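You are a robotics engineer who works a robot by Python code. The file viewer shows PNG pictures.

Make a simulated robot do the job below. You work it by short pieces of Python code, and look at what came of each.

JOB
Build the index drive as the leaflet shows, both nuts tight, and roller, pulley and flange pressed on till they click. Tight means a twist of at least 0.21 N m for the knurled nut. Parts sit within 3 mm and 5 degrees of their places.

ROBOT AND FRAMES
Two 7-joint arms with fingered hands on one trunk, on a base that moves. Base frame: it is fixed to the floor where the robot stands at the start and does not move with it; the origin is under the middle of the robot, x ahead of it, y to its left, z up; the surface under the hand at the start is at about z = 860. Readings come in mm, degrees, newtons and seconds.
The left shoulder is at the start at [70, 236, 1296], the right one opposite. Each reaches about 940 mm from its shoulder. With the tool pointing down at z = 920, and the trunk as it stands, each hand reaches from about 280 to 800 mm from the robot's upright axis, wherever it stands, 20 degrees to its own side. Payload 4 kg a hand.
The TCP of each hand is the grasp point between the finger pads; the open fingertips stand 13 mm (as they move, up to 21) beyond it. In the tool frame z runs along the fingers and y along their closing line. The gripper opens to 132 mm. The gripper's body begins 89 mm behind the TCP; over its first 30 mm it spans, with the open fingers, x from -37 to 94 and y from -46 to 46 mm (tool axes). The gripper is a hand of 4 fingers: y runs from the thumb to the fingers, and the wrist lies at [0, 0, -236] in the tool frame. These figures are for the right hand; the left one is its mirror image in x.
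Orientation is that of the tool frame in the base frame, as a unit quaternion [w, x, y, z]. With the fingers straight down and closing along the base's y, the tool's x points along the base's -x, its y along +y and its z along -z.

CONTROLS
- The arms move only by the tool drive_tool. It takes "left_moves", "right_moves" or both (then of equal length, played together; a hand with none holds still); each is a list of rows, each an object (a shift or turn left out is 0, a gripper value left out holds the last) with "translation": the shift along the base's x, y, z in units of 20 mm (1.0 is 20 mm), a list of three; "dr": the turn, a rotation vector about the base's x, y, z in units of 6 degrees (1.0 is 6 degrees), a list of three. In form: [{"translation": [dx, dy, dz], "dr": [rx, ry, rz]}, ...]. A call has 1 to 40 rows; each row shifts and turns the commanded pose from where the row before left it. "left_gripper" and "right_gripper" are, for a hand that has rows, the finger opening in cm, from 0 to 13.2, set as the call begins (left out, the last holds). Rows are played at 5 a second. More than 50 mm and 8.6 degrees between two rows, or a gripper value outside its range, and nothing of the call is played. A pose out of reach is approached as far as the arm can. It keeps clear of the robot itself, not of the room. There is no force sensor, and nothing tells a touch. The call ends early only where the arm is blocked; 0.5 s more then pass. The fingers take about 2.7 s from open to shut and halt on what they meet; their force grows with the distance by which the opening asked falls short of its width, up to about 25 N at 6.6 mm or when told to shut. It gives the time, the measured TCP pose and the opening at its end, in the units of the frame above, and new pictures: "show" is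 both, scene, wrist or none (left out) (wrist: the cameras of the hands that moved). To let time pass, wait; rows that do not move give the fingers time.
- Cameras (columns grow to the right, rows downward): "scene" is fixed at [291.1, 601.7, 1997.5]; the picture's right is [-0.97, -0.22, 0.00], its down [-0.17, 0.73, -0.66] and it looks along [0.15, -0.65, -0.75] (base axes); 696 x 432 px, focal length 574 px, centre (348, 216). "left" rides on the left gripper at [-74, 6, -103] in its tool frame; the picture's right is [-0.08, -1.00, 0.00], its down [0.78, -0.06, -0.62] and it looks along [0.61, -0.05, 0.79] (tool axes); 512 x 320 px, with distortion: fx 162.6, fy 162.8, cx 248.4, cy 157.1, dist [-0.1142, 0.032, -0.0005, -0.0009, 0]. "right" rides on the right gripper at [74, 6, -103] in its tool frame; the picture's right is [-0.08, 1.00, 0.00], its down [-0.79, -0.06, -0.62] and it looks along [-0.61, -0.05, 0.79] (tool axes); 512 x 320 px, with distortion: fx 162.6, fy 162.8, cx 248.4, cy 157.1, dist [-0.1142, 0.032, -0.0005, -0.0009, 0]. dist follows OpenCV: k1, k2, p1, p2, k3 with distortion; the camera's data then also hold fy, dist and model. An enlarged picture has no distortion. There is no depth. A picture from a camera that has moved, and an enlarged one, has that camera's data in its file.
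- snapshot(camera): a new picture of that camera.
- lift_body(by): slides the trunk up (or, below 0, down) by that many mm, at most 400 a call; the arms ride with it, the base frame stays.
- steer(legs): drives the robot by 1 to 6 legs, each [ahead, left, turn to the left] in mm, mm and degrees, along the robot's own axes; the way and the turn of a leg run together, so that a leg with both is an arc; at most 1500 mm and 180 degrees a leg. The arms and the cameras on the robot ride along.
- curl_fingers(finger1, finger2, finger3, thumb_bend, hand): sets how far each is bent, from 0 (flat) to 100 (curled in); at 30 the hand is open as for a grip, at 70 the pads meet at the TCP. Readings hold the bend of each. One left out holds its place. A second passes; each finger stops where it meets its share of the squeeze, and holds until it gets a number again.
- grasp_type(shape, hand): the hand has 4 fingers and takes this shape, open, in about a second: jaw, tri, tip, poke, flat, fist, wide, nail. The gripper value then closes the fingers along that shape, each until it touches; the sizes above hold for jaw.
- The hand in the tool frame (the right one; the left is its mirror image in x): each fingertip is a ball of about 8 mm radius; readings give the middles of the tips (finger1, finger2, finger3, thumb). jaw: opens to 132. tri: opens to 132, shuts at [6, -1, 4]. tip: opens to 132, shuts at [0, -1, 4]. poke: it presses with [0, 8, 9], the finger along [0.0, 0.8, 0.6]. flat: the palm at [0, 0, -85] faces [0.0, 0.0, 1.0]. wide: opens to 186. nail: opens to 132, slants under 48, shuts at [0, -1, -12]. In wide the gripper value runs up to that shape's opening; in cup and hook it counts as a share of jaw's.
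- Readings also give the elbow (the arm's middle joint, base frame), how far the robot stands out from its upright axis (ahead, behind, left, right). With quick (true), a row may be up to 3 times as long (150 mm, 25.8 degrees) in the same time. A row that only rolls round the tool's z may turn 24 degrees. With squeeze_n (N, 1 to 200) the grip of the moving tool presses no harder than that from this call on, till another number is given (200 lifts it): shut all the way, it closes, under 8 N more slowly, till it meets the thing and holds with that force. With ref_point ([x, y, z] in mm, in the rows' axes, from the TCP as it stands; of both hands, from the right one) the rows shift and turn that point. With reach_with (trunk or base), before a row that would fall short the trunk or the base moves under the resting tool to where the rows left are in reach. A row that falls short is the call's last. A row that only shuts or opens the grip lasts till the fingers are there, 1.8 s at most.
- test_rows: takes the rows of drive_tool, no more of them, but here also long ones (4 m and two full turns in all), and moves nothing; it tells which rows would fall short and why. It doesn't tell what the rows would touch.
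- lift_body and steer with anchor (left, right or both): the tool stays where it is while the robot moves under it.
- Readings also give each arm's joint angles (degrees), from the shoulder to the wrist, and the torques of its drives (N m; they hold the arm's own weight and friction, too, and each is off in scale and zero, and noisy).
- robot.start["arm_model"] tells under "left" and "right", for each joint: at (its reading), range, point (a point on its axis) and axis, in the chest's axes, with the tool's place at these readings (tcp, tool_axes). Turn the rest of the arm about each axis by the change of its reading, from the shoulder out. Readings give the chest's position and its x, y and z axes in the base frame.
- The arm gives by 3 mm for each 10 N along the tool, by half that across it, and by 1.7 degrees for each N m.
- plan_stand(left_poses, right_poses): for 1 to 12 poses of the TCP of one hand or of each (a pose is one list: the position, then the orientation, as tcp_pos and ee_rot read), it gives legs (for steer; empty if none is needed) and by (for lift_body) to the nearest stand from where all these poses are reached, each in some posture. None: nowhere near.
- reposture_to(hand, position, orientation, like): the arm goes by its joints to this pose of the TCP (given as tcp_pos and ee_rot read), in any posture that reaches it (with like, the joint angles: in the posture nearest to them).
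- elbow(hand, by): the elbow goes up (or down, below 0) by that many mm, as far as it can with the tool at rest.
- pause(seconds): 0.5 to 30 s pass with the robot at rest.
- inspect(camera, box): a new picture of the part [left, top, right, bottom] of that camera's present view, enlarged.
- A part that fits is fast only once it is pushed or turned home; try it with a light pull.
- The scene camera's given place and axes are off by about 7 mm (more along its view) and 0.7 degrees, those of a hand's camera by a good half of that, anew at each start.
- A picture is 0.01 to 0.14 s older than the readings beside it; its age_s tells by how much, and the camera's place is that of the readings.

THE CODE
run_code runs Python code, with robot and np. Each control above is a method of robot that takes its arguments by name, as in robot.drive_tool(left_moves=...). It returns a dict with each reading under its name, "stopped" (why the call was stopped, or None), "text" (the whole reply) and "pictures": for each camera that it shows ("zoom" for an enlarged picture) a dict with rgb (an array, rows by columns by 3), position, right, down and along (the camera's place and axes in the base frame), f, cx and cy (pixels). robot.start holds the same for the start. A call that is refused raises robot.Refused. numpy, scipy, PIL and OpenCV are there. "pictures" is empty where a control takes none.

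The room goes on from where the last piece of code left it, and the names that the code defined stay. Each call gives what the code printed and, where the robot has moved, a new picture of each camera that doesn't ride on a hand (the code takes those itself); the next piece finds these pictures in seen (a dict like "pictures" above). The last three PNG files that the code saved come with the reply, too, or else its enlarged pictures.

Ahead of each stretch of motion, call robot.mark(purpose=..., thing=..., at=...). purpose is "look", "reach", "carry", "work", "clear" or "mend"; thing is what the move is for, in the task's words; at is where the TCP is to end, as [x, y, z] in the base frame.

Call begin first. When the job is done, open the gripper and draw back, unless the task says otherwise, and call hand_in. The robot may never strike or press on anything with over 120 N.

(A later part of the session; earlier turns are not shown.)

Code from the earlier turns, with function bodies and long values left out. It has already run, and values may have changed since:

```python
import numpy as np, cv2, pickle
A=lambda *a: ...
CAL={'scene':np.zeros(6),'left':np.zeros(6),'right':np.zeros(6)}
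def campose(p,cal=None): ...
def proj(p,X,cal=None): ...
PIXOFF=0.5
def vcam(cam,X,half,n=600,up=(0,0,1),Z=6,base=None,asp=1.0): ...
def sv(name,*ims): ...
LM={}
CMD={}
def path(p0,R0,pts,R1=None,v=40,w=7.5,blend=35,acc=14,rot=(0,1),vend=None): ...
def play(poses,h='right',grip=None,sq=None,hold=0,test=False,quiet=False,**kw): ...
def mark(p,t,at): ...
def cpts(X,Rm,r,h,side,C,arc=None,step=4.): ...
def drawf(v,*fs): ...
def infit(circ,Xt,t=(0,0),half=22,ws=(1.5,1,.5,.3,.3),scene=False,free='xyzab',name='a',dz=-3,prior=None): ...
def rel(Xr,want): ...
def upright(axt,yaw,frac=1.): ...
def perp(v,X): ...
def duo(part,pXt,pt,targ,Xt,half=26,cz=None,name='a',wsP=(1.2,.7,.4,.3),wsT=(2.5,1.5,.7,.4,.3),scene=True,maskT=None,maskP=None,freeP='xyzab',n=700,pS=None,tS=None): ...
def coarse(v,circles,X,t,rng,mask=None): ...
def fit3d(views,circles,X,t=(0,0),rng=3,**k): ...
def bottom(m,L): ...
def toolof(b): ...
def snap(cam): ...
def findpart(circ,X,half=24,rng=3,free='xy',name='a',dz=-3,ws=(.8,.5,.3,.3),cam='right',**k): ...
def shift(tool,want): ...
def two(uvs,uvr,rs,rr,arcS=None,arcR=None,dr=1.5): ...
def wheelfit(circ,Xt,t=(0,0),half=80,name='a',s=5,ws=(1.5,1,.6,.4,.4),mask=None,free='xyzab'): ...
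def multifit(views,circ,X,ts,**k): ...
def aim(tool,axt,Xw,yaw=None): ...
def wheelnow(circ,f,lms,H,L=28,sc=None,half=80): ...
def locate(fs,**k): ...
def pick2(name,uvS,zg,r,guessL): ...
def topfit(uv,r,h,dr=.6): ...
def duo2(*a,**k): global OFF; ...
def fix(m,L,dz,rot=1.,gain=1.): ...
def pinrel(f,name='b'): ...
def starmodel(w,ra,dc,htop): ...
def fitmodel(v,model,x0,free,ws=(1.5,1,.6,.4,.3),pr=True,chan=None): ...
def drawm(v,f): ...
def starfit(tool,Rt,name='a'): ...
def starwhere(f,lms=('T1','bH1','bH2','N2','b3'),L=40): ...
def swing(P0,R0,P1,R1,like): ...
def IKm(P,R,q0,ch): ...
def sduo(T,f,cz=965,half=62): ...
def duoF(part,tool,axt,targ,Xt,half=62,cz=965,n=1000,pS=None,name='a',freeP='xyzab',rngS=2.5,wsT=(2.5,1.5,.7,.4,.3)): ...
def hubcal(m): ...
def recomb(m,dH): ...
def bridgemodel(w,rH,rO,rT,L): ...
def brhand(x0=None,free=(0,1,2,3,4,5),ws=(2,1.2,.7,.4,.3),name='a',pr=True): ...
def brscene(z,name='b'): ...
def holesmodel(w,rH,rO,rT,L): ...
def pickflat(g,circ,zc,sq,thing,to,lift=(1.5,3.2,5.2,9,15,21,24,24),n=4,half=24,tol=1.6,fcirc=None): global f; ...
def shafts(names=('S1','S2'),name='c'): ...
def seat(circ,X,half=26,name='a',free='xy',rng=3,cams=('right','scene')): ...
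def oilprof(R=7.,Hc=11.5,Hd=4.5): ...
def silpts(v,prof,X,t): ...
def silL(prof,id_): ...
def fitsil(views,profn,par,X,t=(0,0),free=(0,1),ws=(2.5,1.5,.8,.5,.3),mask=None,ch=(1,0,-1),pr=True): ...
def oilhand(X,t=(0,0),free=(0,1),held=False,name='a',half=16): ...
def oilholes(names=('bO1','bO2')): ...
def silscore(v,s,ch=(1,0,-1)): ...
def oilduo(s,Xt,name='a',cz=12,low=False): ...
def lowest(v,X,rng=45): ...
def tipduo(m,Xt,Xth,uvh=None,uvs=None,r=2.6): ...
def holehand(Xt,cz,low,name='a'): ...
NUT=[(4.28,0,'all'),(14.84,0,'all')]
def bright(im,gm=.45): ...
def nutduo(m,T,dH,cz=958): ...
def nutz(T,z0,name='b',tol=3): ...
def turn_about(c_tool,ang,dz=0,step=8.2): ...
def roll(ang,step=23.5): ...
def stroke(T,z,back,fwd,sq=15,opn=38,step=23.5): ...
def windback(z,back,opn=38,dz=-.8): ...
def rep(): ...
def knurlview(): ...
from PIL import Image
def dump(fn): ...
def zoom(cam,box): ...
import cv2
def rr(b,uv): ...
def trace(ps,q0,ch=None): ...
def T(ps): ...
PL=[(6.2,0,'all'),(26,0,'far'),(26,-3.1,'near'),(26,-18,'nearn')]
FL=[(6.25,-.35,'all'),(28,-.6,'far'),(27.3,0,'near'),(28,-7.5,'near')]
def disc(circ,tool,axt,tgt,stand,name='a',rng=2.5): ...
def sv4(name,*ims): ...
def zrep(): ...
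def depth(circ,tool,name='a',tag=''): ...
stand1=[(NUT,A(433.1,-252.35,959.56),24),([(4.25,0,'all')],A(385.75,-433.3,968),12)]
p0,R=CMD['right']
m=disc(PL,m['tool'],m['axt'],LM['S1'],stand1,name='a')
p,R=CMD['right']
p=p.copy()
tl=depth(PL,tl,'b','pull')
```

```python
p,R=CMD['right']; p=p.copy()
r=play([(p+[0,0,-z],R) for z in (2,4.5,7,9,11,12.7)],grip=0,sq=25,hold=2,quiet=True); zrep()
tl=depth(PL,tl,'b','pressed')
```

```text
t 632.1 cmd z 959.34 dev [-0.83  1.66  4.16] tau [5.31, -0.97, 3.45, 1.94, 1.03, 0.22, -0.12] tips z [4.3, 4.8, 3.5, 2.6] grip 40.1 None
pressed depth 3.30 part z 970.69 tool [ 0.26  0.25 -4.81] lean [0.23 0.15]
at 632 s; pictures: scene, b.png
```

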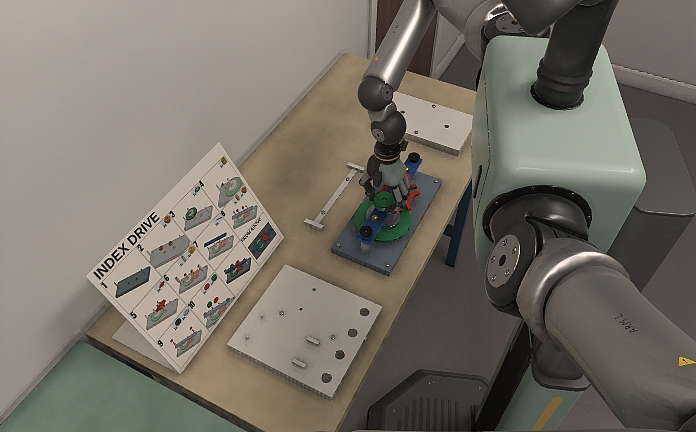

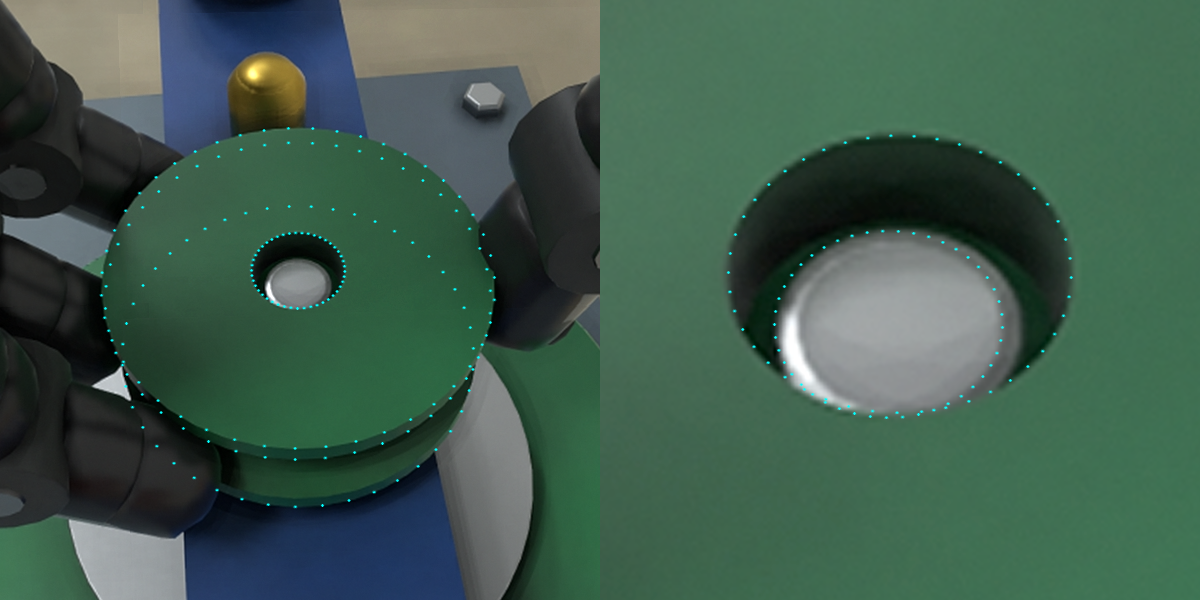

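```python
p,R=CMD['right']; p=p.copy()
r=play([(p+[0,0,z],R) for z in (3.5,7.5,10.5,12)],hold=1,quiet=True); zrep()
tl=depth(PL,tl,'b','pull')
```

```text
t 633.2 cmd z 971.34 dev [-0.63  0.36 -4.34] tau [9.63, 0.86, 6.57, 5.33, 0.03, -0.11, -0.07] tips z [4.7, 5.3, 5.0, 2.6] grip 39.6 None
pull depth 3.34 part z 971.00 tool [-0.02  0.51 -2.99] lean [-0.11  0.04]
at 633 s; pictures: scene, b.png
```

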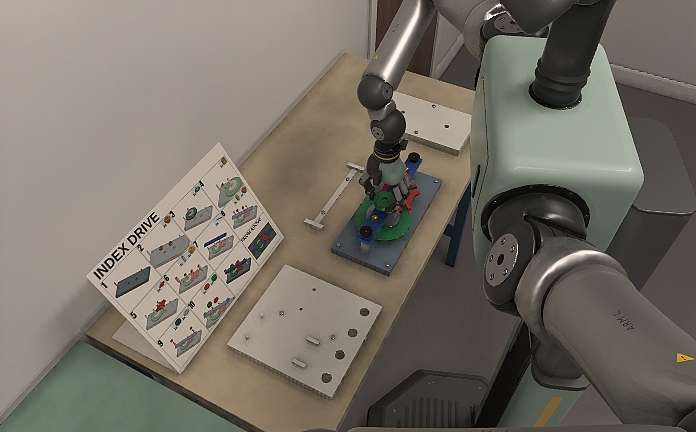

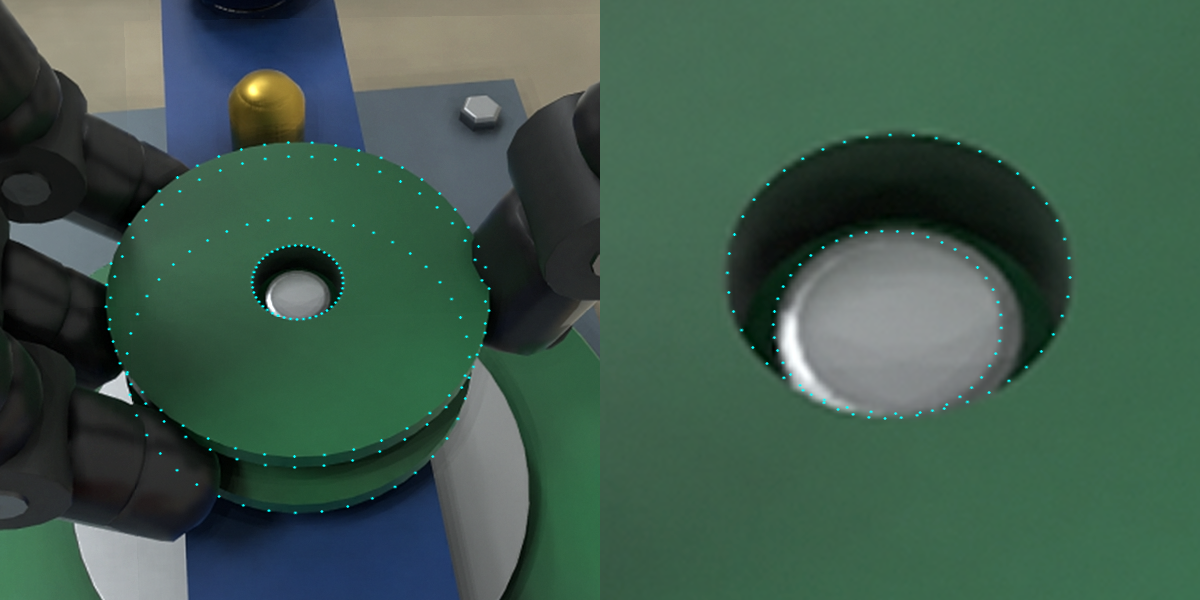

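```python
import linecache,re
ks=[k for k in linecache.cache if re.match(r'code\d+',k)]; ks.sort(key=lambda s:int(s[4:])); print(len(ks),ks[:3],ks[-3:])
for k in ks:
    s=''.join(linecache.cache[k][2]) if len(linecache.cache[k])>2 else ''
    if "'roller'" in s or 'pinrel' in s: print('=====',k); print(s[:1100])
```

```text
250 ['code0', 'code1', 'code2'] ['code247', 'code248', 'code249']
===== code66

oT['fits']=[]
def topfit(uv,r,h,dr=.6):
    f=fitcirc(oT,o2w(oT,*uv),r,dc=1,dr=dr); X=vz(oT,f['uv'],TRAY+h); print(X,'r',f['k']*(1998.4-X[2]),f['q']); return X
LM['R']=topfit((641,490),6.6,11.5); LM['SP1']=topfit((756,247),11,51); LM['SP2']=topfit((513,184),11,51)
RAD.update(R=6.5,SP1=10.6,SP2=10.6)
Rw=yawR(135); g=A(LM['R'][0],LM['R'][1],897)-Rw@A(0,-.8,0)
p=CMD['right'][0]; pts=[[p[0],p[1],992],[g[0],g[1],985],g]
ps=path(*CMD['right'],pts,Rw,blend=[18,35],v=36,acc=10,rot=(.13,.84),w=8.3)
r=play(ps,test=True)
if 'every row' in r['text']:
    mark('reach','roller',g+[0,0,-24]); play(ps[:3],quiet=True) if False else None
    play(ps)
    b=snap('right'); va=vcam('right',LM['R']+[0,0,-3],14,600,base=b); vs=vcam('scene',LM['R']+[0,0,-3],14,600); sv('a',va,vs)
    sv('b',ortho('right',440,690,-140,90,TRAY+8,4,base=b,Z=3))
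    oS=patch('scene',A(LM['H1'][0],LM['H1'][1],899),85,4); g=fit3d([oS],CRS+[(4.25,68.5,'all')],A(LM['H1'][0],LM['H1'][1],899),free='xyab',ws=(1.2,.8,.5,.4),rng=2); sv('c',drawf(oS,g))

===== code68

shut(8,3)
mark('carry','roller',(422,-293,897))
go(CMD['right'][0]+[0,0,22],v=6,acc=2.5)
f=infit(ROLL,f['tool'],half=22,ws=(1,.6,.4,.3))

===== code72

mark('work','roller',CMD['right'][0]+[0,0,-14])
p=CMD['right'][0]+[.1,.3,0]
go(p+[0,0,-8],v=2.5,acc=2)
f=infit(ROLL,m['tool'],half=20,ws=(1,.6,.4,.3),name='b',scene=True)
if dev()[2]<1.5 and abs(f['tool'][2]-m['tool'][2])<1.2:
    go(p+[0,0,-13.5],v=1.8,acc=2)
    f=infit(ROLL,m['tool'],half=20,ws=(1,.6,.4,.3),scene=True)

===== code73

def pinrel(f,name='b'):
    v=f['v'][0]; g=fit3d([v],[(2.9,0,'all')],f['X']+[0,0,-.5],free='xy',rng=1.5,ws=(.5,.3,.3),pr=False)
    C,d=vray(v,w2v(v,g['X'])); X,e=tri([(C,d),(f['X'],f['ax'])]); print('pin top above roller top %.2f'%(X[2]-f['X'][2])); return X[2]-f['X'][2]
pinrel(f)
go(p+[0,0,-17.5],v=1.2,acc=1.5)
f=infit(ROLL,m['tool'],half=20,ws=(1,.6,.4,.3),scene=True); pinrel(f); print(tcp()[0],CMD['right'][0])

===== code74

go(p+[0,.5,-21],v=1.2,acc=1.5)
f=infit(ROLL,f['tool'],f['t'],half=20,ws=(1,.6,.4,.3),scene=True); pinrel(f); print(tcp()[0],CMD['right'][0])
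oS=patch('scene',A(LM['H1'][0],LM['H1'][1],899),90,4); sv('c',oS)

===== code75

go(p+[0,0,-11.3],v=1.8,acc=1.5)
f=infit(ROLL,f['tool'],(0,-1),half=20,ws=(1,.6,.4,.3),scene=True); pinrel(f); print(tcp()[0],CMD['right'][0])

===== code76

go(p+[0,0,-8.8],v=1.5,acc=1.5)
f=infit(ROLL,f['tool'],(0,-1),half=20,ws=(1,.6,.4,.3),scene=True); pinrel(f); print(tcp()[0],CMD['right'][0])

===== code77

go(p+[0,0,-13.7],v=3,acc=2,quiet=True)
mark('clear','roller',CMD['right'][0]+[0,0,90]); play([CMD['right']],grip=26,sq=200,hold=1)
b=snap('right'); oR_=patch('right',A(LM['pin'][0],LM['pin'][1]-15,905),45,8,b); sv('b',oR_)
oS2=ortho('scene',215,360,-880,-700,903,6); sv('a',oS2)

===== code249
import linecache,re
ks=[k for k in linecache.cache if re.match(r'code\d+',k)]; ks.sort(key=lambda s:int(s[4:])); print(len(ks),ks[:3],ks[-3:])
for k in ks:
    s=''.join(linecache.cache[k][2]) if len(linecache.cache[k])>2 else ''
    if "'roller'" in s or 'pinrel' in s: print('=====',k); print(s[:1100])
at 633 s; pictures: none, as the robot has not moved
```

```python
mark('clear','pulley',[520,-410,1085])
p,R=CMD['right']; p=p+[0,0,-3.7]
ps=[(p,R)]*4+path(p,R,[p+[0,0,45],A(520,-410,1085)],R,v=32,blend=22)
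t=T(ps); print(t)
if 'every row' in t:
    r=play(ps,grip=90,sq=200)
bs=snap('scene')
v=vcam('scene',A(396,-392,925),175,1200,base=bs); sv('a',bright(drawf(v),.8))
v2=vcam('left',A(396,-392,930),120,900); sv('b',bright(drawf(v2),.7))
v3=vcam('right',A(396,-392,930),190,1100); sv('c',bright(drawf(v3),.8))
```

```text
every row is in reach
t 636.3 right [ 518.8 -407.4 1083.2] yaw 75.62 z-axis [-1.01 -0.2 ] grip 90.7 jaw stop None
   tips [[23.4, 53.3, 6.1], [0.8, 52.4, 4.3], [-23.1, 52.1, 6.1], [-0.3, -53.7, 4.7]] bend [43.0, 43.0, 43.0, 43.0]
   q [99.7, 76.3, -111.6, 125.0, -79.4, -4.4, -21.9] tau [9.29, -3.76, 7.92, 0.88, -0.01, -0.07, 0.0] elbow [343.2, -617.8, 1453.0]
   dev [-1.2   2.6  -1.8   0.07  0.17  0.22]
at 636 s; pictures: scene, a.png, b.png, c.png
```

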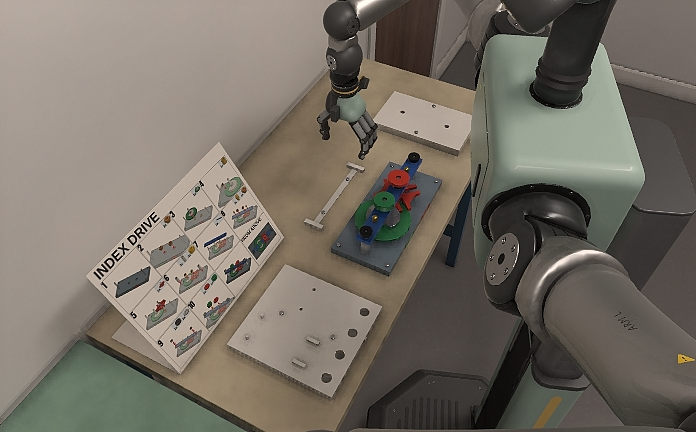

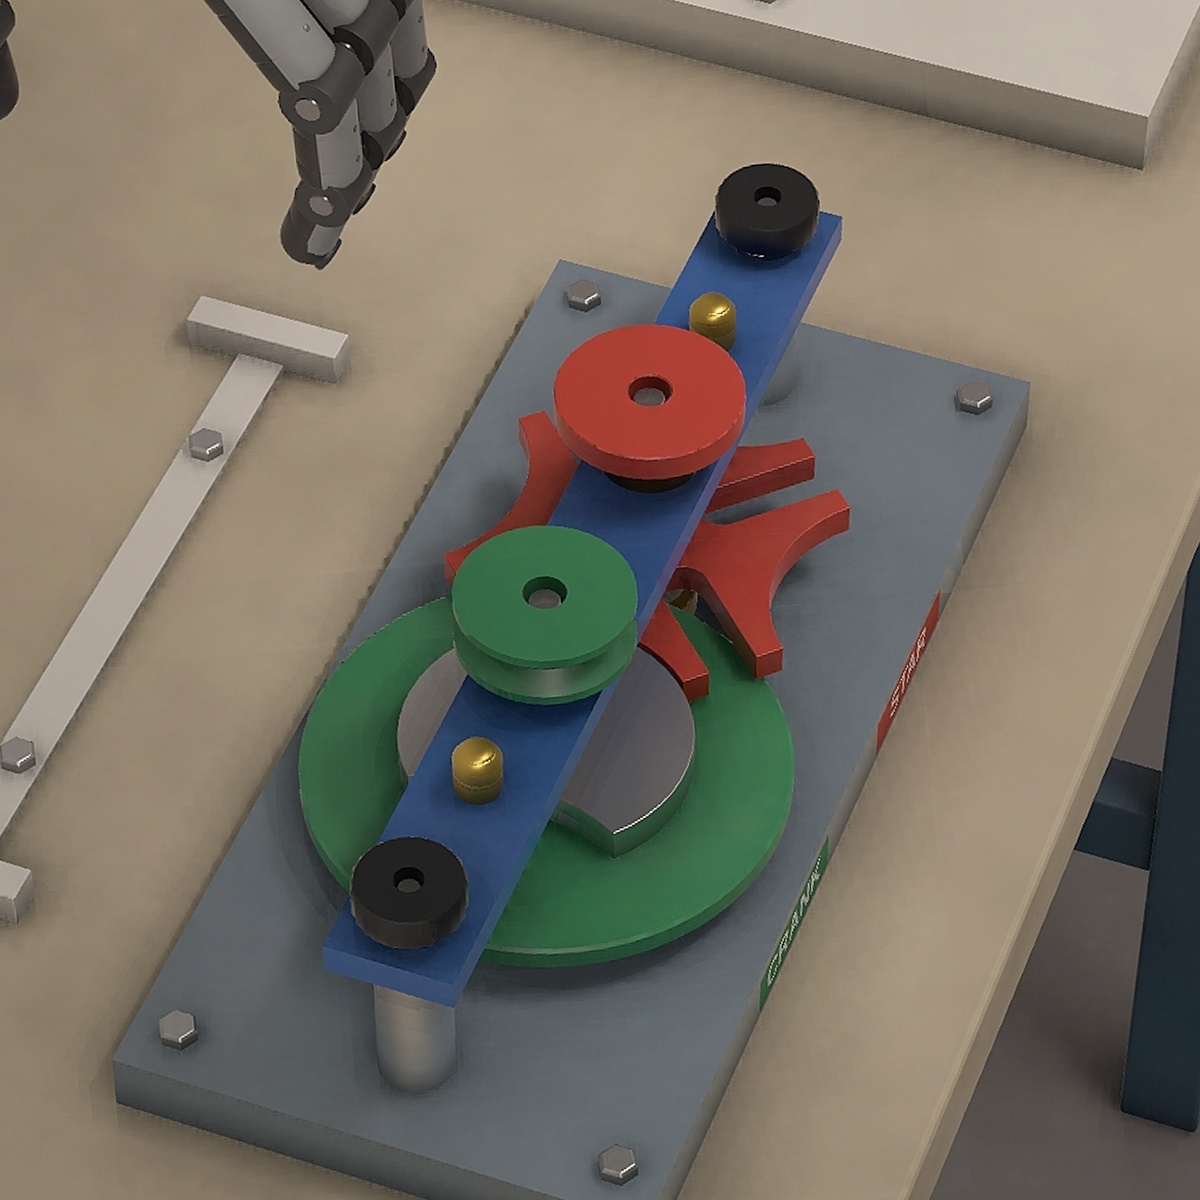

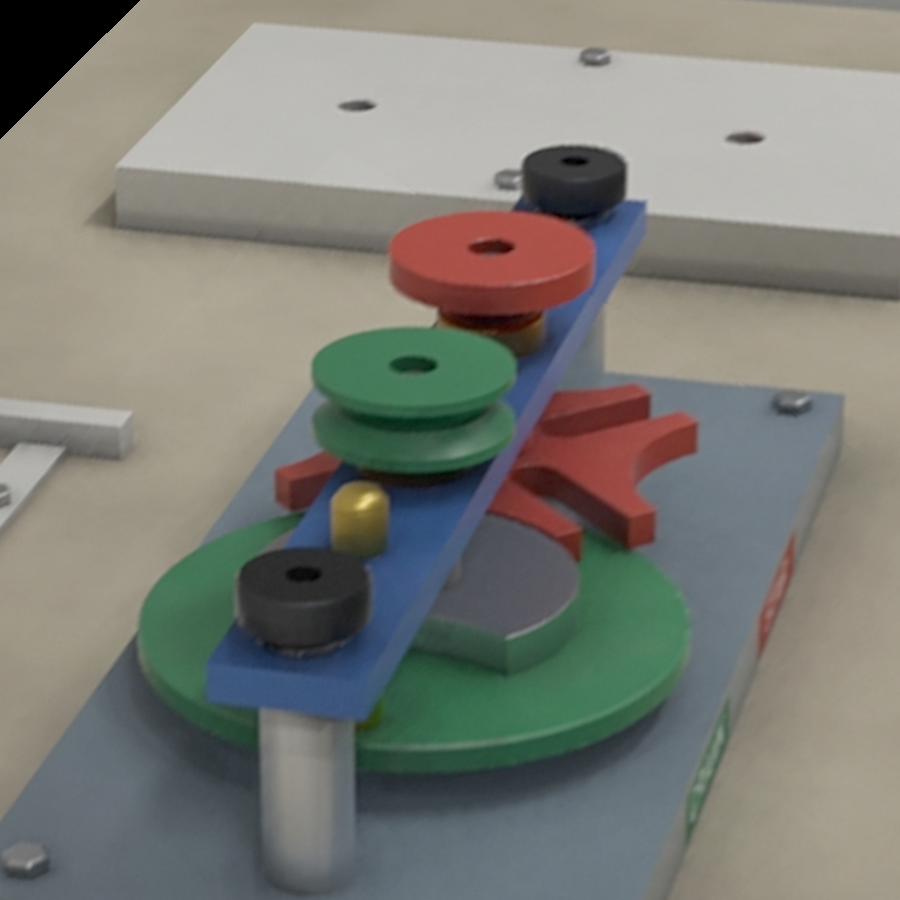

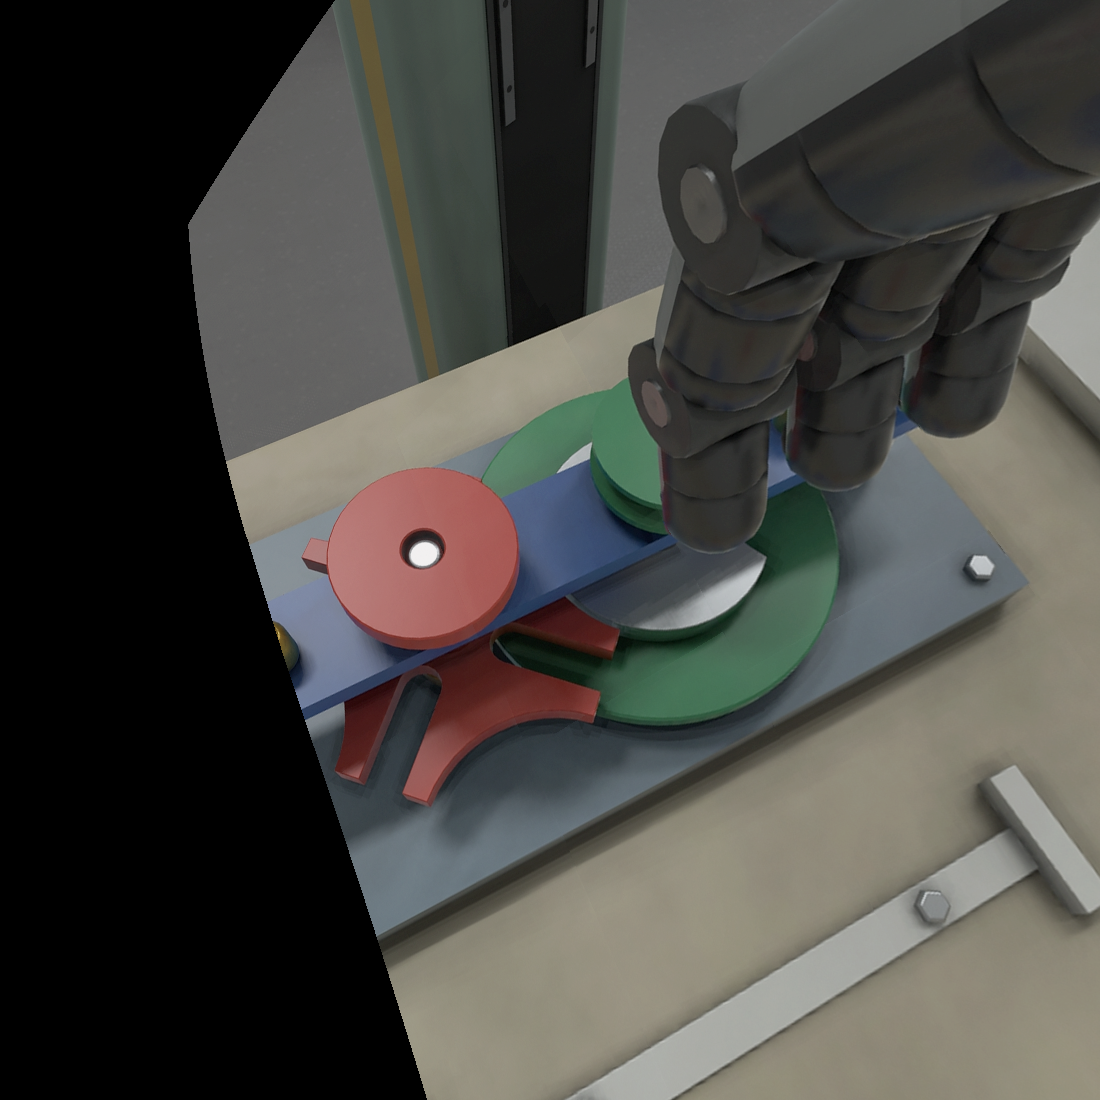

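```python
print(nutz(LM['T1'],959.6,tol=1.5,name='c'),nutz(LM['T2'],959.6,tol=1.5,name='c'))
bs=snap('scene'); ims=[]
for nm,circ in (('S1',PL),('S2',FL)):
    v=vcam('scene',LM[nm]+[0,0,-5],40,600,base=bs); gp=fit3d([v],circ,LM[nm]+[0,0,3.3],free='xyab',rng=2); print(nm,'off',gp['X']-LM[nm]); ims.append(drawf(v,gp))
sv('a',*ims)
s0=robot.start['pictures']['scene']['rgb']; sv('b',s0,bs['rgb'])
```

```text
nut top 959.75 x off -0.02
nut top 959.72 x off 0.0
959.7520654049597 959.7178502080487
fit [ 407.2  -350.26  971.3 ] lean [-0.21 -0.13] r [ 6.2 26.  26.  26. ] h [  0.    0.   -3.1 -18. ] q 0.048 n 190
S1 off [ 0.01 -0.09  3.3 ]
fit [ 385.71 -432.9   971.3 ] lean [0.21 1.56] r [ 6.25 28.   27.3  28.  ] h [-0.35 -0.6   0.   -7.5 ] q 0.068 n 166
S2 off [-0.17  0.33  3.3 ]
at 636 s; pictures: c.png, a.png, b.png
```

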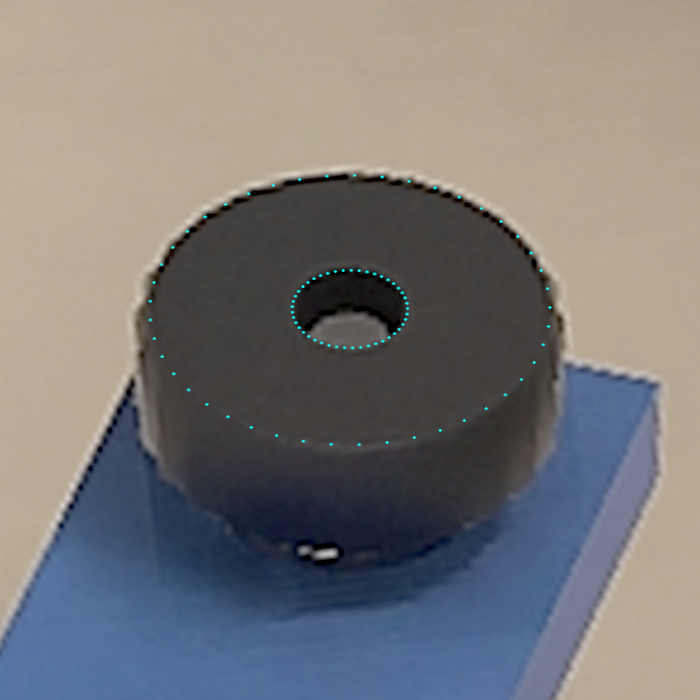

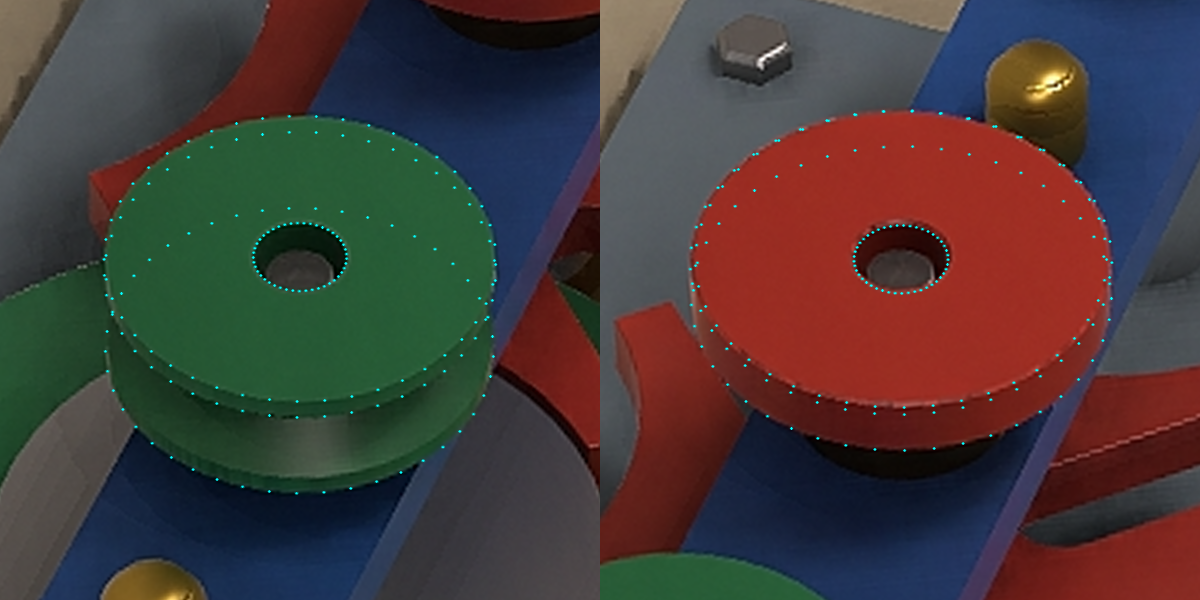

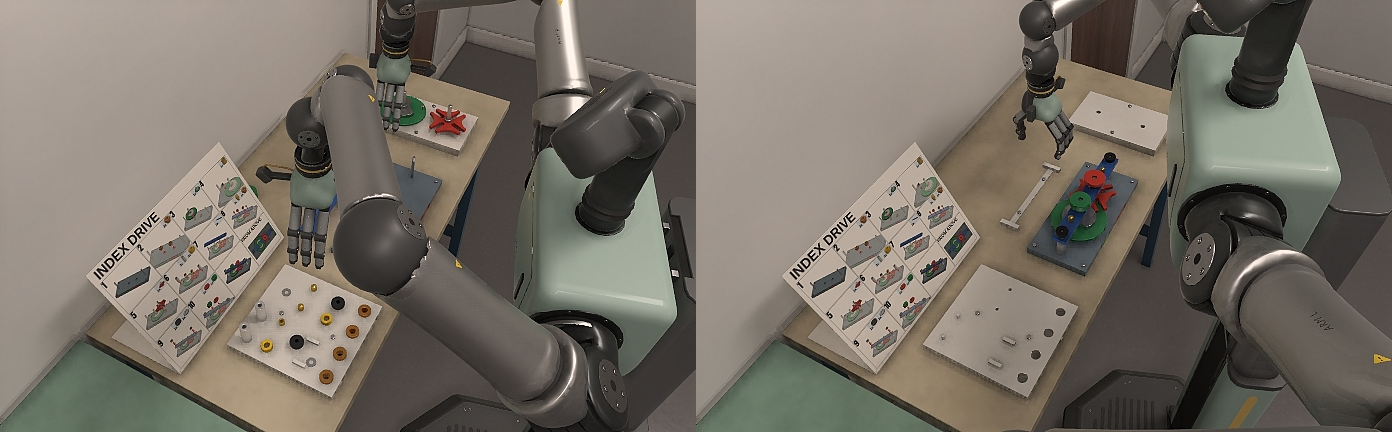

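```python
seenv={}
def walk(o,nm,d=0):
    if d>3: return
    if isinstance(o,dict):
        if 'rgb' in o and 'X' in o and 'base' in o:
            X=np.asarray(o['X'])
            for T_ in ('T1','T2'):
                if np.linalg.norm(X[:2]-LM[T_][:2])<40: seenv[nm]=(T_,o)
        else:
            for k,v in list(o.items()): walk(v,f'{nm}[{k!r}]',d+1)
    elif isinstance(o,(list,tuple)) and len(o)<30:
        for i,v in enumerate(o): walk(v,f'{nm}[{i}]',d+1)
for k,o in list(globals().items()):
    if k not in('seenv','__builtins__'): walk(o,k)
print([(k,t,o['base']['cam'],o['rgb'].shape) for k,(t,o) in seenv.items()])
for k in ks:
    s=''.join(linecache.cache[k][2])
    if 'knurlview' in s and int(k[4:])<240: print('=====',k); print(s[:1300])
```

```text
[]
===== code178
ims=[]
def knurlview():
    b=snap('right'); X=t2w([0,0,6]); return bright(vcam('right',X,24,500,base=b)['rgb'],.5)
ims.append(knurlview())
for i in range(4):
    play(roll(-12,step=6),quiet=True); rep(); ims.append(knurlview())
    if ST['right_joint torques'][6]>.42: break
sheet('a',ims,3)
at 636 s; pictures: none, as the robot has not moved
```

```python
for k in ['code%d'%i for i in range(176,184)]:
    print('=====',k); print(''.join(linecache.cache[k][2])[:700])
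for T_ in ('T1','T2'):
    out=[]
    for half,dz in ((26,-4),(20,0),(34,-8),(45,-4),(26,-4)):
        v=vcam('scene',A(LM[T_][0],LM[T_][1],959.6+dz),half,700); row=[]
        for c in (NUT,[(4.28,0,'all')],[(14.84,0,'far')],[(14.84,0,'near')]):
            f_=fit3d([v],c,A(LM[T_][0],LM[T_][1],959.6),free='xy',rng=1.,ws=(.8,.4,.3),pr=False)
            C=campose(v['base'])[0]; d=f_['X']-C; row.append((C+d*(LM[T_][1]-C[1])/d[1])[2])
        print(T_,half,np.round(row,2),'mean grey',v['rgb'].mean().round(0))
```

```text
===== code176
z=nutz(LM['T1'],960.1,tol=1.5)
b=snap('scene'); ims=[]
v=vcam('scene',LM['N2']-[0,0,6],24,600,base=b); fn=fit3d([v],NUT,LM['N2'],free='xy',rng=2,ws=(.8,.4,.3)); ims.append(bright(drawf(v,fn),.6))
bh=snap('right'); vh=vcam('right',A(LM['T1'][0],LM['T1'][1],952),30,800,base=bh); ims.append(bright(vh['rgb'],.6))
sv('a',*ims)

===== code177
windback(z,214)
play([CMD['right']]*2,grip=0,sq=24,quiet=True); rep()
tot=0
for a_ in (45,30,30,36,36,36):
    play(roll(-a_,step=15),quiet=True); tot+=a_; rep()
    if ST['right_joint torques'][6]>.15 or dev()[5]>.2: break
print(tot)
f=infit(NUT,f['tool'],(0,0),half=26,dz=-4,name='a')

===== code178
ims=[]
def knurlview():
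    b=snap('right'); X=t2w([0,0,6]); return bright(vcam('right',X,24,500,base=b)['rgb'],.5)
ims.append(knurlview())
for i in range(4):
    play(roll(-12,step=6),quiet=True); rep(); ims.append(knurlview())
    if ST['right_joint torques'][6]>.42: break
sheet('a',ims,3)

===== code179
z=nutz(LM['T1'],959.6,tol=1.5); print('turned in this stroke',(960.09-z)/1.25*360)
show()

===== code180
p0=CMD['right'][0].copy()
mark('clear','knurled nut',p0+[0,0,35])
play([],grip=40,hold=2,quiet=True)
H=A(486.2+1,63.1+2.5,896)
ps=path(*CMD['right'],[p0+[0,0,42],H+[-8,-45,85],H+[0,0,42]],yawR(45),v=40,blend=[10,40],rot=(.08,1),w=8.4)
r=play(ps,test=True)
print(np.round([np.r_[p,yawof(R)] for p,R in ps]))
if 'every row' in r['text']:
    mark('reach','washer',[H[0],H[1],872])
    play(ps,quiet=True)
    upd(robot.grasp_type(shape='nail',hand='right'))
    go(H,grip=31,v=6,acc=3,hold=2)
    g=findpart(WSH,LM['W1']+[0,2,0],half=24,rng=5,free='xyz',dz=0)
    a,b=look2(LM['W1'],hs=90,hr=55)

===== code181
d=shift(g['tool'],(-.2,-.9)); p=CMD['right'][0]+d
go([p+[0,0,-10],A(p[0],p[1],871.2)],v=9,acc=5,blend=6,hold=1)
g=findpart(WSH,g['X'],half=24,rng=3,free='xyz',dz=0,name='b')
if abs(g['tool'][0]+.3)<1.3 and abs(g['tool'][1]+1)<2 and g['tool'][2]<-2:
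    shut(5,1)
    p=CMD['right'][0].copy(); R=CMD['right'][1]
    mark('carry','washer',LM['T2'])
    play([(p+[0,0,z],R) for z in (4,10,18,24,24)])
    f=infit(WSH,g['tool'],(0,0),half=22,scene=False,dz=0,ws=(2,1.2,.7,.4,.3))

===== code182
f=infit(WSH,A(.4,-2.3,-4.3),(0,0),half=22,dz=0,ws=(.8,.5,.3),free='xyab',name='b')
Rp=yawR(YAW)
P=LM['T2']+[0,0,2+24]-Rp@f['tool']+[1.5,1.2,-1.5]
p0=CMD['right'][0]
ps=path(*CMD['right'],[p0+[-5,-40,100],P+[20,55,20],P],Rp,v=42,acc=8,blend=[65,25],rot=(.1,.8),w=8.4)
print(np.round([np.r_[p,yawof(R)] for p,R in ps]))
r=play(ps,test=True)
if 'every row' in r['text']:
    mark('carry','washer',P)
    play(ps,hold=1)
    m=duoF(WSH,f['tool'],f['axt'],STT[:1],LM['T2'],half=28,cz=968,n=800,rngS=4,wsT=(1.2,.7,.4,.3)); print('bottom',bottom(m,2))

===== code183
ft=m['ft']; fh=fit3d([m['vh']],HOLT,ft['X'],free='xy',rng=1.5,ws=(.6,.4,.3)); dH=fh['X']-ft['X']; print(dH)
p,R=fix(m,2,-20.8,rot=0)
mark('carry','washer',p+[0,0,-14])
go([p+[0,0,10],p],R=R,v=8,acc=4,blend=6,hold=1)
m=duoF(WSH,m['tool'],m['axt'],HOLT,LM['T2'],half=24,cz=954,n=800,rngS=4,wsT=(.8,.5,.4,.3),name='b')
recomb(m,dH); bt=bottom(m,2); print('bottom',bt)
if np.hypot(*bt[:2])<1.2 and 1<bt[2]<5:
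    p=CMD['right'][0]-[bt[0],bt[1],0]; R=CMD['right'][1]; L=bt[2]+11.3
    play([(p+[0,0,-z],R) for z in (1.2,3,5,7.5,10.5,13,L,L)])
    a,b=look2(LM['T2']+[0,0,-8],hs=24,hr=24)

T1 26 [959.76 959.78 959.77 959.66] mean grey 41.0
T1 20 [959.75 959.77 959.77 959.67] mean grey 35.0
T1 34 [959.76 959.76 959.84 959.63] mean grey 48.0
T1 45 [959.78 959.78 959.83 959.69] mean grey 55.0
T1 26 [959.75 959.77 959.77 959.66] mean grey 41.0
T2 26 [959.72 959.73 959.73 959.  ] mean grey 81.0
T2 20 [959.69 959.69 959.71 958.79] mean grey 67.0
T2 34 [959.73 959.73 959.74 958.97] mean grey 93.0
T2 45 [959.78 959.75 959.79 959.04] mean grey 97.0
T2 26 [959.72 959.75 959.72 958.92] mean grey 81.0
at 636 s; pictures: 2691_zoom.png, 2693_zoom.png, 2695_zoom.png
```

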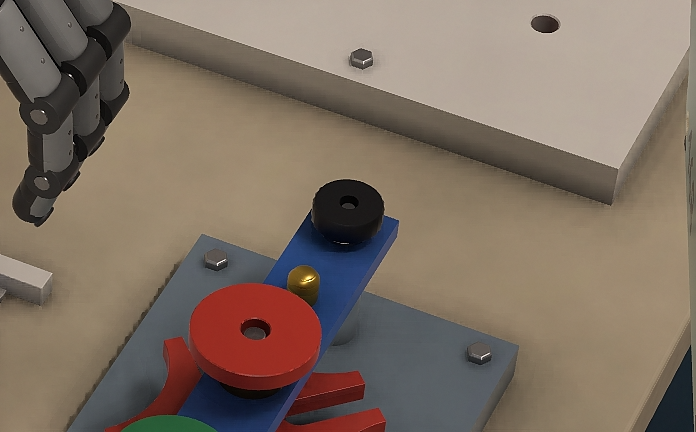

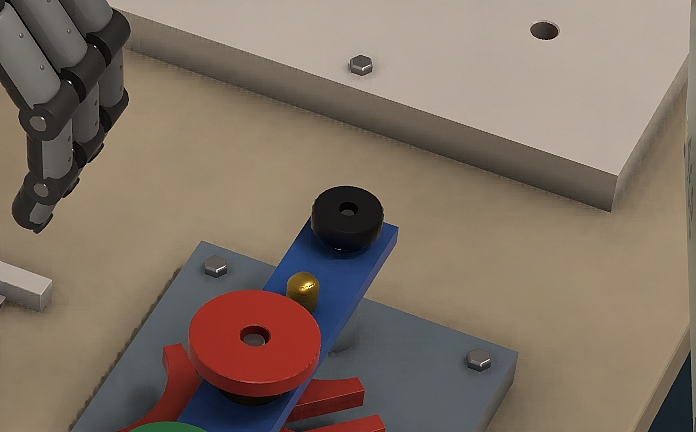

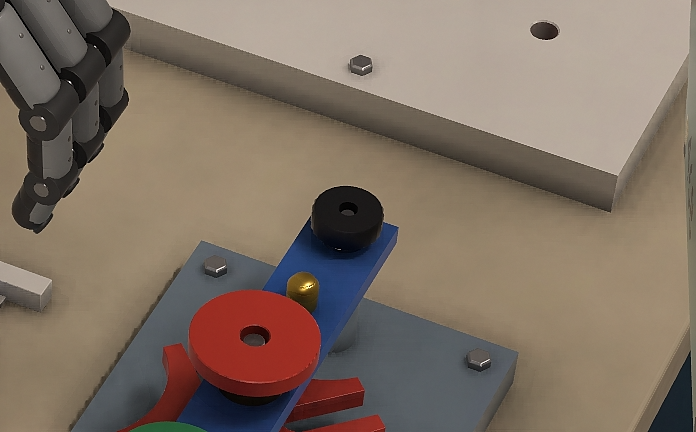

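```python
import os
fs_=sorted(os.listdir('.')); print(os.getcwd(),len(fs_),fs_[:12],fs_[-40:])
r=robot.inspect(camera='scene',box=[380,140,450,180]); print(r['text'])
```

```text
/workdir/runs/start0 28 ['.link', '.mark', '.new', '.shown', 'a.png', 'b.png', 'c.png', 'l.png', 'leaf.png', 'lib1.py', 'lib10.py', 'lib11.py'] ['.link', '.mark', '.new', '.shown', 'a.png', 'b.png', 'c.png', 'l.png', 'leaf.png', 'lib1.py', 'lib10.py', 'lib11.py', 'lib12.py', 'lib2.py', 'lib3.py', 'lib4.py', 'lib5.py', 'lib6.py', 'lib7.py', 'lib8.py', 'lib9.py', 'now.json', 'pics', 'printed.txt', 'r.png', 's.png', 'tray.png', 'tray2.png']
9.94 times; it has an f, cx and cy of its own
at 636 s; pictures: 2696_zoom.png
```

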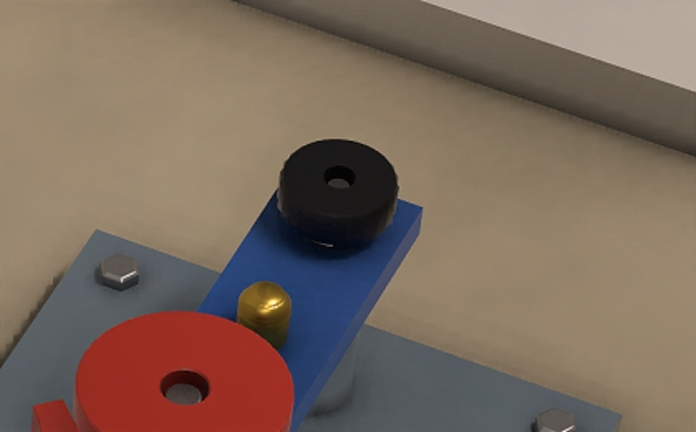

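```python
pf=sorted(os.listdir('pics'),key=lambda s:(int(re.match(r'\d+',s).group()) if re.match(r'\d+',s) else -1,s)); print(len(pf),pf[:5],pf[-8:])
im=Image.open('pics/'+pf[-1]); print(im.size,im.info)
```

```text
4642 ['000_left.json', '000_left.png', '000_right.json', '000_right.png', '000_scene.json'] ['2693_zoom.json', '2693_zoom.png', '2694_scene.json', '2694_scene.png', '2695_zoom.json', '2695_zoom.png', '2696_zoom.json', '2696_zoom.png']
(696, 432) {}
at 636 s; pictures: none, as the robot has not moved
```

```python
import json
print(open('pics/2695_zoom.json').read()[:700])
def loadp(n,kind='zoom'):
    j=json.load(open(f'pics/{n}_{kind}.json')); p={k:(np.array(v) if isinstance(v,list) else v) for k,v in j.items()}
    p['cam']='scene' if abs(p['position'][2]-1997.5)<5 else ('left' if p['position'][1]>300 else 'right'); p['file']=f'pics/{n}_{kind}.png'; return p
zs=[int(s.split('_')[0]) for s in pf if s.endswith('_zoom.json')]
hits={'T1':[],'T2':[]}
for n in zs:
    if n<1700: continue
    p=loadp(n); W,H=(696,432) if p['cam']=='scene' else (512,320)
    for T_ in hits:
        X=A(LM[T_][0],LM[T_][1],955); C,Rr=campose(p)
        if (X-C)@Rr[:,2]<20: continue
        uv=proj(p,X); mg=18*p['f']/((X-C)@Rr[:,2])*(1 if p['cam']=='scene' else .3)
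        if mg<uv[0]<W-mg and mg<uv[1]<H-mg: hits[T_].append((n,p['cam'][0]))
for T_ in hits: print(T_,' '.join(f'{n}{c}' for n,c in hits[T_]))
```

```text
{"position": [291.1, 601.7, 1997.5], "right": [-0.9748, -0.223, 0.0], "down": [-0.1669, 0.7294, -0.6634], "along": [0.1479, -0.6467, -0.7482], "f": 3443.3, "cx": -48.6, "cy": 568.2, "age_s": 0.059}
T1 1700s 1704s 1707r 1744r 1747s 1751r 1754s 1758r 1759r 1761s 1764s 1766r 1790r 1791r 1796s 1800r 1803s 1807r 1810s 1814s 1816r 1821s 1823r 1828r 1831s 1840r 1854s 1857r 1860s 1868r 1880r 1886r 1889s 1901s 1905s 1909s 1913s 1915r 1927r 1931s 1942r 1946s 1950r 1959r 1963r 1967r 1971r 1975r 1976r 1979r 1983s 2112r 2235s 2237l 2304s 2323r 2468l 2481l 2541s 2556r 2567r 2569r 2570r 2580r 2581r 2592r 2593r 2604r 2607l 2616r 2625r 2634r 2643s 2647l 2648l 2650l 2664r 2670s 2677s 2679s 2681s 2683s 2685s
T2 1897r 2020r 2023s 2027r 2030s 2034s 2036r 2048s 2063r 2068s 2072r 2075s 2078s 2080r 2086r 2092r 2097r 2100s 2107r 2119r 2124r 2129r 2134r 2139r 2144r 2151s 2157r 2159r 2163r 2166s 2169r 2175r 2180r 2183s 2194r 2197s 2235s 2237l 2305s 2402s 2413s 2424s 2436s 2449s 2468l 2469l 2471s 2481l 2482l 2486s 2607l 2608l 2640s 2641s 2648l 2649l 2650l 2672s 2675s 2687s 2689s 2691s 2693s 2695s 2696s
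at 636 s; pictures: none, as the robot has not moved
```

```python
def oldview(n,X,half,N=500):
    p=loadp(n); rgb=np.array(Image.open(p['file']).convert('RGB')); C,Rr=campose(p); a=(X-C)/np.linalg.norm(X-C); r_=np.cross(a,[0,0,1.]); r_/=np.linalg.norm(r_); dn=np.cross(a,r_)
    g_=(np.arange(N)+.5-N/2)/(N/2)*half; P_=X+g_[None,:,None]*r_+g_[:,None,None]*dn; uv=(proj(p,P_)-PIXOFF).astype(np.float32)
    im=cv2.remap(rgb,uv[...,0],uv[...,1],cv2.INTER_CUBIC,borderMode=cv2.BORDER_REPLICATE)
    return dict(rgb=im,X=X,r=r_,dn=dn,k=half/(N/2),n=N,m=N,base=p,cal=CAL[p['cam']].copy())
def hz(n,T_):
    X=A(LM[T_][0],LM[T_][1],959.6); v=oldview(n,X+[0,0,-4],26,700); f_=fit3d([v],NUT,X,free='xy',rng=1.5,ws=(.8,.4,.3),pr=False)
    C=campose(v['base'])[0]; d=f_['X']-C; Y=C+d*(X[1]-C[1])/d[1]; return Y[2],Y[0]-X[0],f_.get('q',0)
for T_,lo in (('T1',1900),('T2',2100)):
    for n,c in hits[T_]:
        if c=='s' and n>=lo: print(T_,n,np.round(hz(n,T_),2))
```

```text
T1 1901 [963.65   0.04   0.  ]
T1 1905 [963.12   0.     0.  ]
T1 1909 [962.37  -0.     0.  ]
T1 1913 [961.64  -0.04   0.  ]
T1 1931 [960.83  -0.     0.  ]
T1 1946 [960.09  -0.03   0.  ]
T1 1983 [959.56   0.02   0.  ]
T1 2235 [958.66   0.04   0.  ]
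T1 2304 [959.76  -0.     0.  ]
T1 2541 [959.74   0.     0.  ]
T1 2643 [959.76   0.01   0.  ]
T1 2670 [959.75  -0.02   0.  ]
T1 2677 [959.75  -0.     0.  ]
T1 2679 [959.74   0.01   0.  ]
T1 2681 [959.74   0.     0.  ]
T1 2683 [959.76  -0.02   0.  ]
T1 2685 [959.75  -0.01   0.  ]
T2 2100 [958.26   1.57   0.  ]
T2 2151 [959.76   0.     0.  ]
T2 2166 [959.64   0.03   0.  ]
T2 2183 [959.59   0.01   0.  ]
T2 2197 [959.59   0.     0.  ]
T2 2235 [958.45   0.42   0.  ]
T2 2305 [959.73   0.02   0.  ]
T2 2402 [961.37  -0.56   0.  ]
T2 2413 [961.26  -0.5    0.  ]
T2 2424 [961.73   1.43   0.  ]
T2 2436 [957.61   1.88   0.  ]
T2 2449 [958.46  -0.53   0.  ]
T2 2471 [957.49  -0.63   0.  ]
T2 2486 [961.94   0.1    0.  ]
T2 2640 [959.73   0.04   0.  ]
T2 2641 [959.72  -0.     0.  ]
T2 2672 [959.72   0.     0.  ]
T2 2675 [959.71   0.     0.  ]
T2 2687 [959.73   0.01   0.  ]
T2 2689 [959.71  -0.01   0.  ]
T2 2691 [959.71   0.01   0.  ]
T2 2693 [959.73   0.02   0.  ]
T2 2695 [959.71  -0.01   0.  ]
T2 2696 [959.83  -0.02   0.  ]
at 636 s; pictures: none, as the robot has not moved
```

```python
allr=[]
for n in zs:
    if 2150<n<2470:
        p=loadp(n)
        if p['cam']!='right': continue
        X=A(LM['T2'][0],LM['T2'][1],955); C,Rr=campose(p)
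        if (X-C)@Rr[:,2]<20: continue
        th=np.radians(np.arange(0,360,10)); ring=X+16*np.c_[np.cos(th),np.sin(th),0*th]; uv=proj(p,ring); ok=((uv[:,0]>0)&(uv[:,0]<512)&(uv[:,1]>0)&(uv[:,1]<320)).mean()
        if ok>.2: allr.append((n,round(ok,2),np.round(C).tolist()))
for a_ in allr: print(a_)
```

```text
(2157, np.float64(0.86), [303.0, -588.0, 1065.0])
(2158, np.float64(0.53), [303.0, -588.0, 1065.0])
(2159, np.float64(0.86), [303.0, -588.0, 1065.0])
(2160, np.float64(0.53), [303.0, -588.0, 1065.0])
(2163, np.float64(0.92), [303.0, -588.0, 1065.0])
(2164, np.float64(0.5), [303.0, -588.0, 1065.0])
(2169, np.float64(0.83), [410.0, -589.0, 1064.0])
(2170, np.float64(0.5), [410.0, -589.0, 1064.0])
(2175, np.float64(0.81), [384.0, -603.0, 1064.0])
(2176, np.float64(0.53), [384.0, -603.0, 1064.0])
(2180, np.float64(0.92), [368.0, -610.0, 1066.0])
(2181, np.float64(0.53), [368.0, -610.0, 1066.0])
(2194, np.float64(0.92), [368.0, -610.0, 1066.0])
(2195, np.float64(0.53), [368.0, -610.0, 1066.0])
(2392, np.float64(0.33), [356.0, -499.0, 1106.0])
at 636 s; pictures: none, as the robot has not moved
```

```python
def centre(n):
    X=A(LM['T2'][0],LM['T2'][1],959.75); v=oldview(n,X+[0,0,-3],26,600)
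    f_=fit3d([v],NUT if n!=2392 else [(14.84,0,'all')],X,free='xyz' if n!=2392 else 'xy',rng=4,ws=(.8,.5,.3),pr=False); return f_,v
def unwrap(ns,X,h,r0=12.5,r1=19,N=1440,M=80):
    th=np.radians((np.arange(N)+.5)*360/N); rr_=np.linspace(r0,r1,M); P_=X+np.stack([rr_[:,None]*np.cos(th),rr_[:,None]*np.sin(th),np.full((M,N),h)],-1); out=np.zeros((M,N,3),np.uint8); done=np.zeros((M,N),bool)
    for n in ns:
        p=loadp(n); rgb=np.array(Image.open(p['file']).convert('RGB')); H,W=rgb.shape[:2]; uv=(proj(p,P_)-PIXOFF).astype(np.float32)
        ok=(uv[...,0]>0)&(uv[...,0]<W-1)&(uv[...,1]>0)&(uv[...,1]<H-1)&~done; im=cv2.remap(rgb,uv[...,0],uv[...,1],cv2.INTER_CUBIC); out[ok]=im[ok]; done|=ok
    return out
rows=[];CE={};vv=[]
for ns in ([2163,2164],[2169,2170],[2175,2176],[2180,2181],[2392]):
    f_,v=centre(ns[0]); CE[ns[0]]=f_['X']; print(ns,f_['X']); vv.append(bright(drawf(v,f_),.55))
    im=bright(unwrap(ns,f_['X'],-10.5),.55).copy(); cv2.putText(im,str(ns[0]),(5,20),0,.6,(0,255,255),1); rows+= [im,np.full((4,1440,3),255,np.uint8)]
Image.fromarray(np.vstack(rows)).save('a.png'); sv4('b',*vv)
```

```text
[2163, 2164] [ 358.9  -532.84  960.28]
[2169, 2170] [ 360.31 -532.62  960.36]
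[2175, 2176] [ 360.19 -531.42  960.12]
[2180, 2181] [ 360.35 -532.54  961.11]
[2392] [ 360.1  -529.24  959.75]
at 636 s; pictures: a.png, b.png
```

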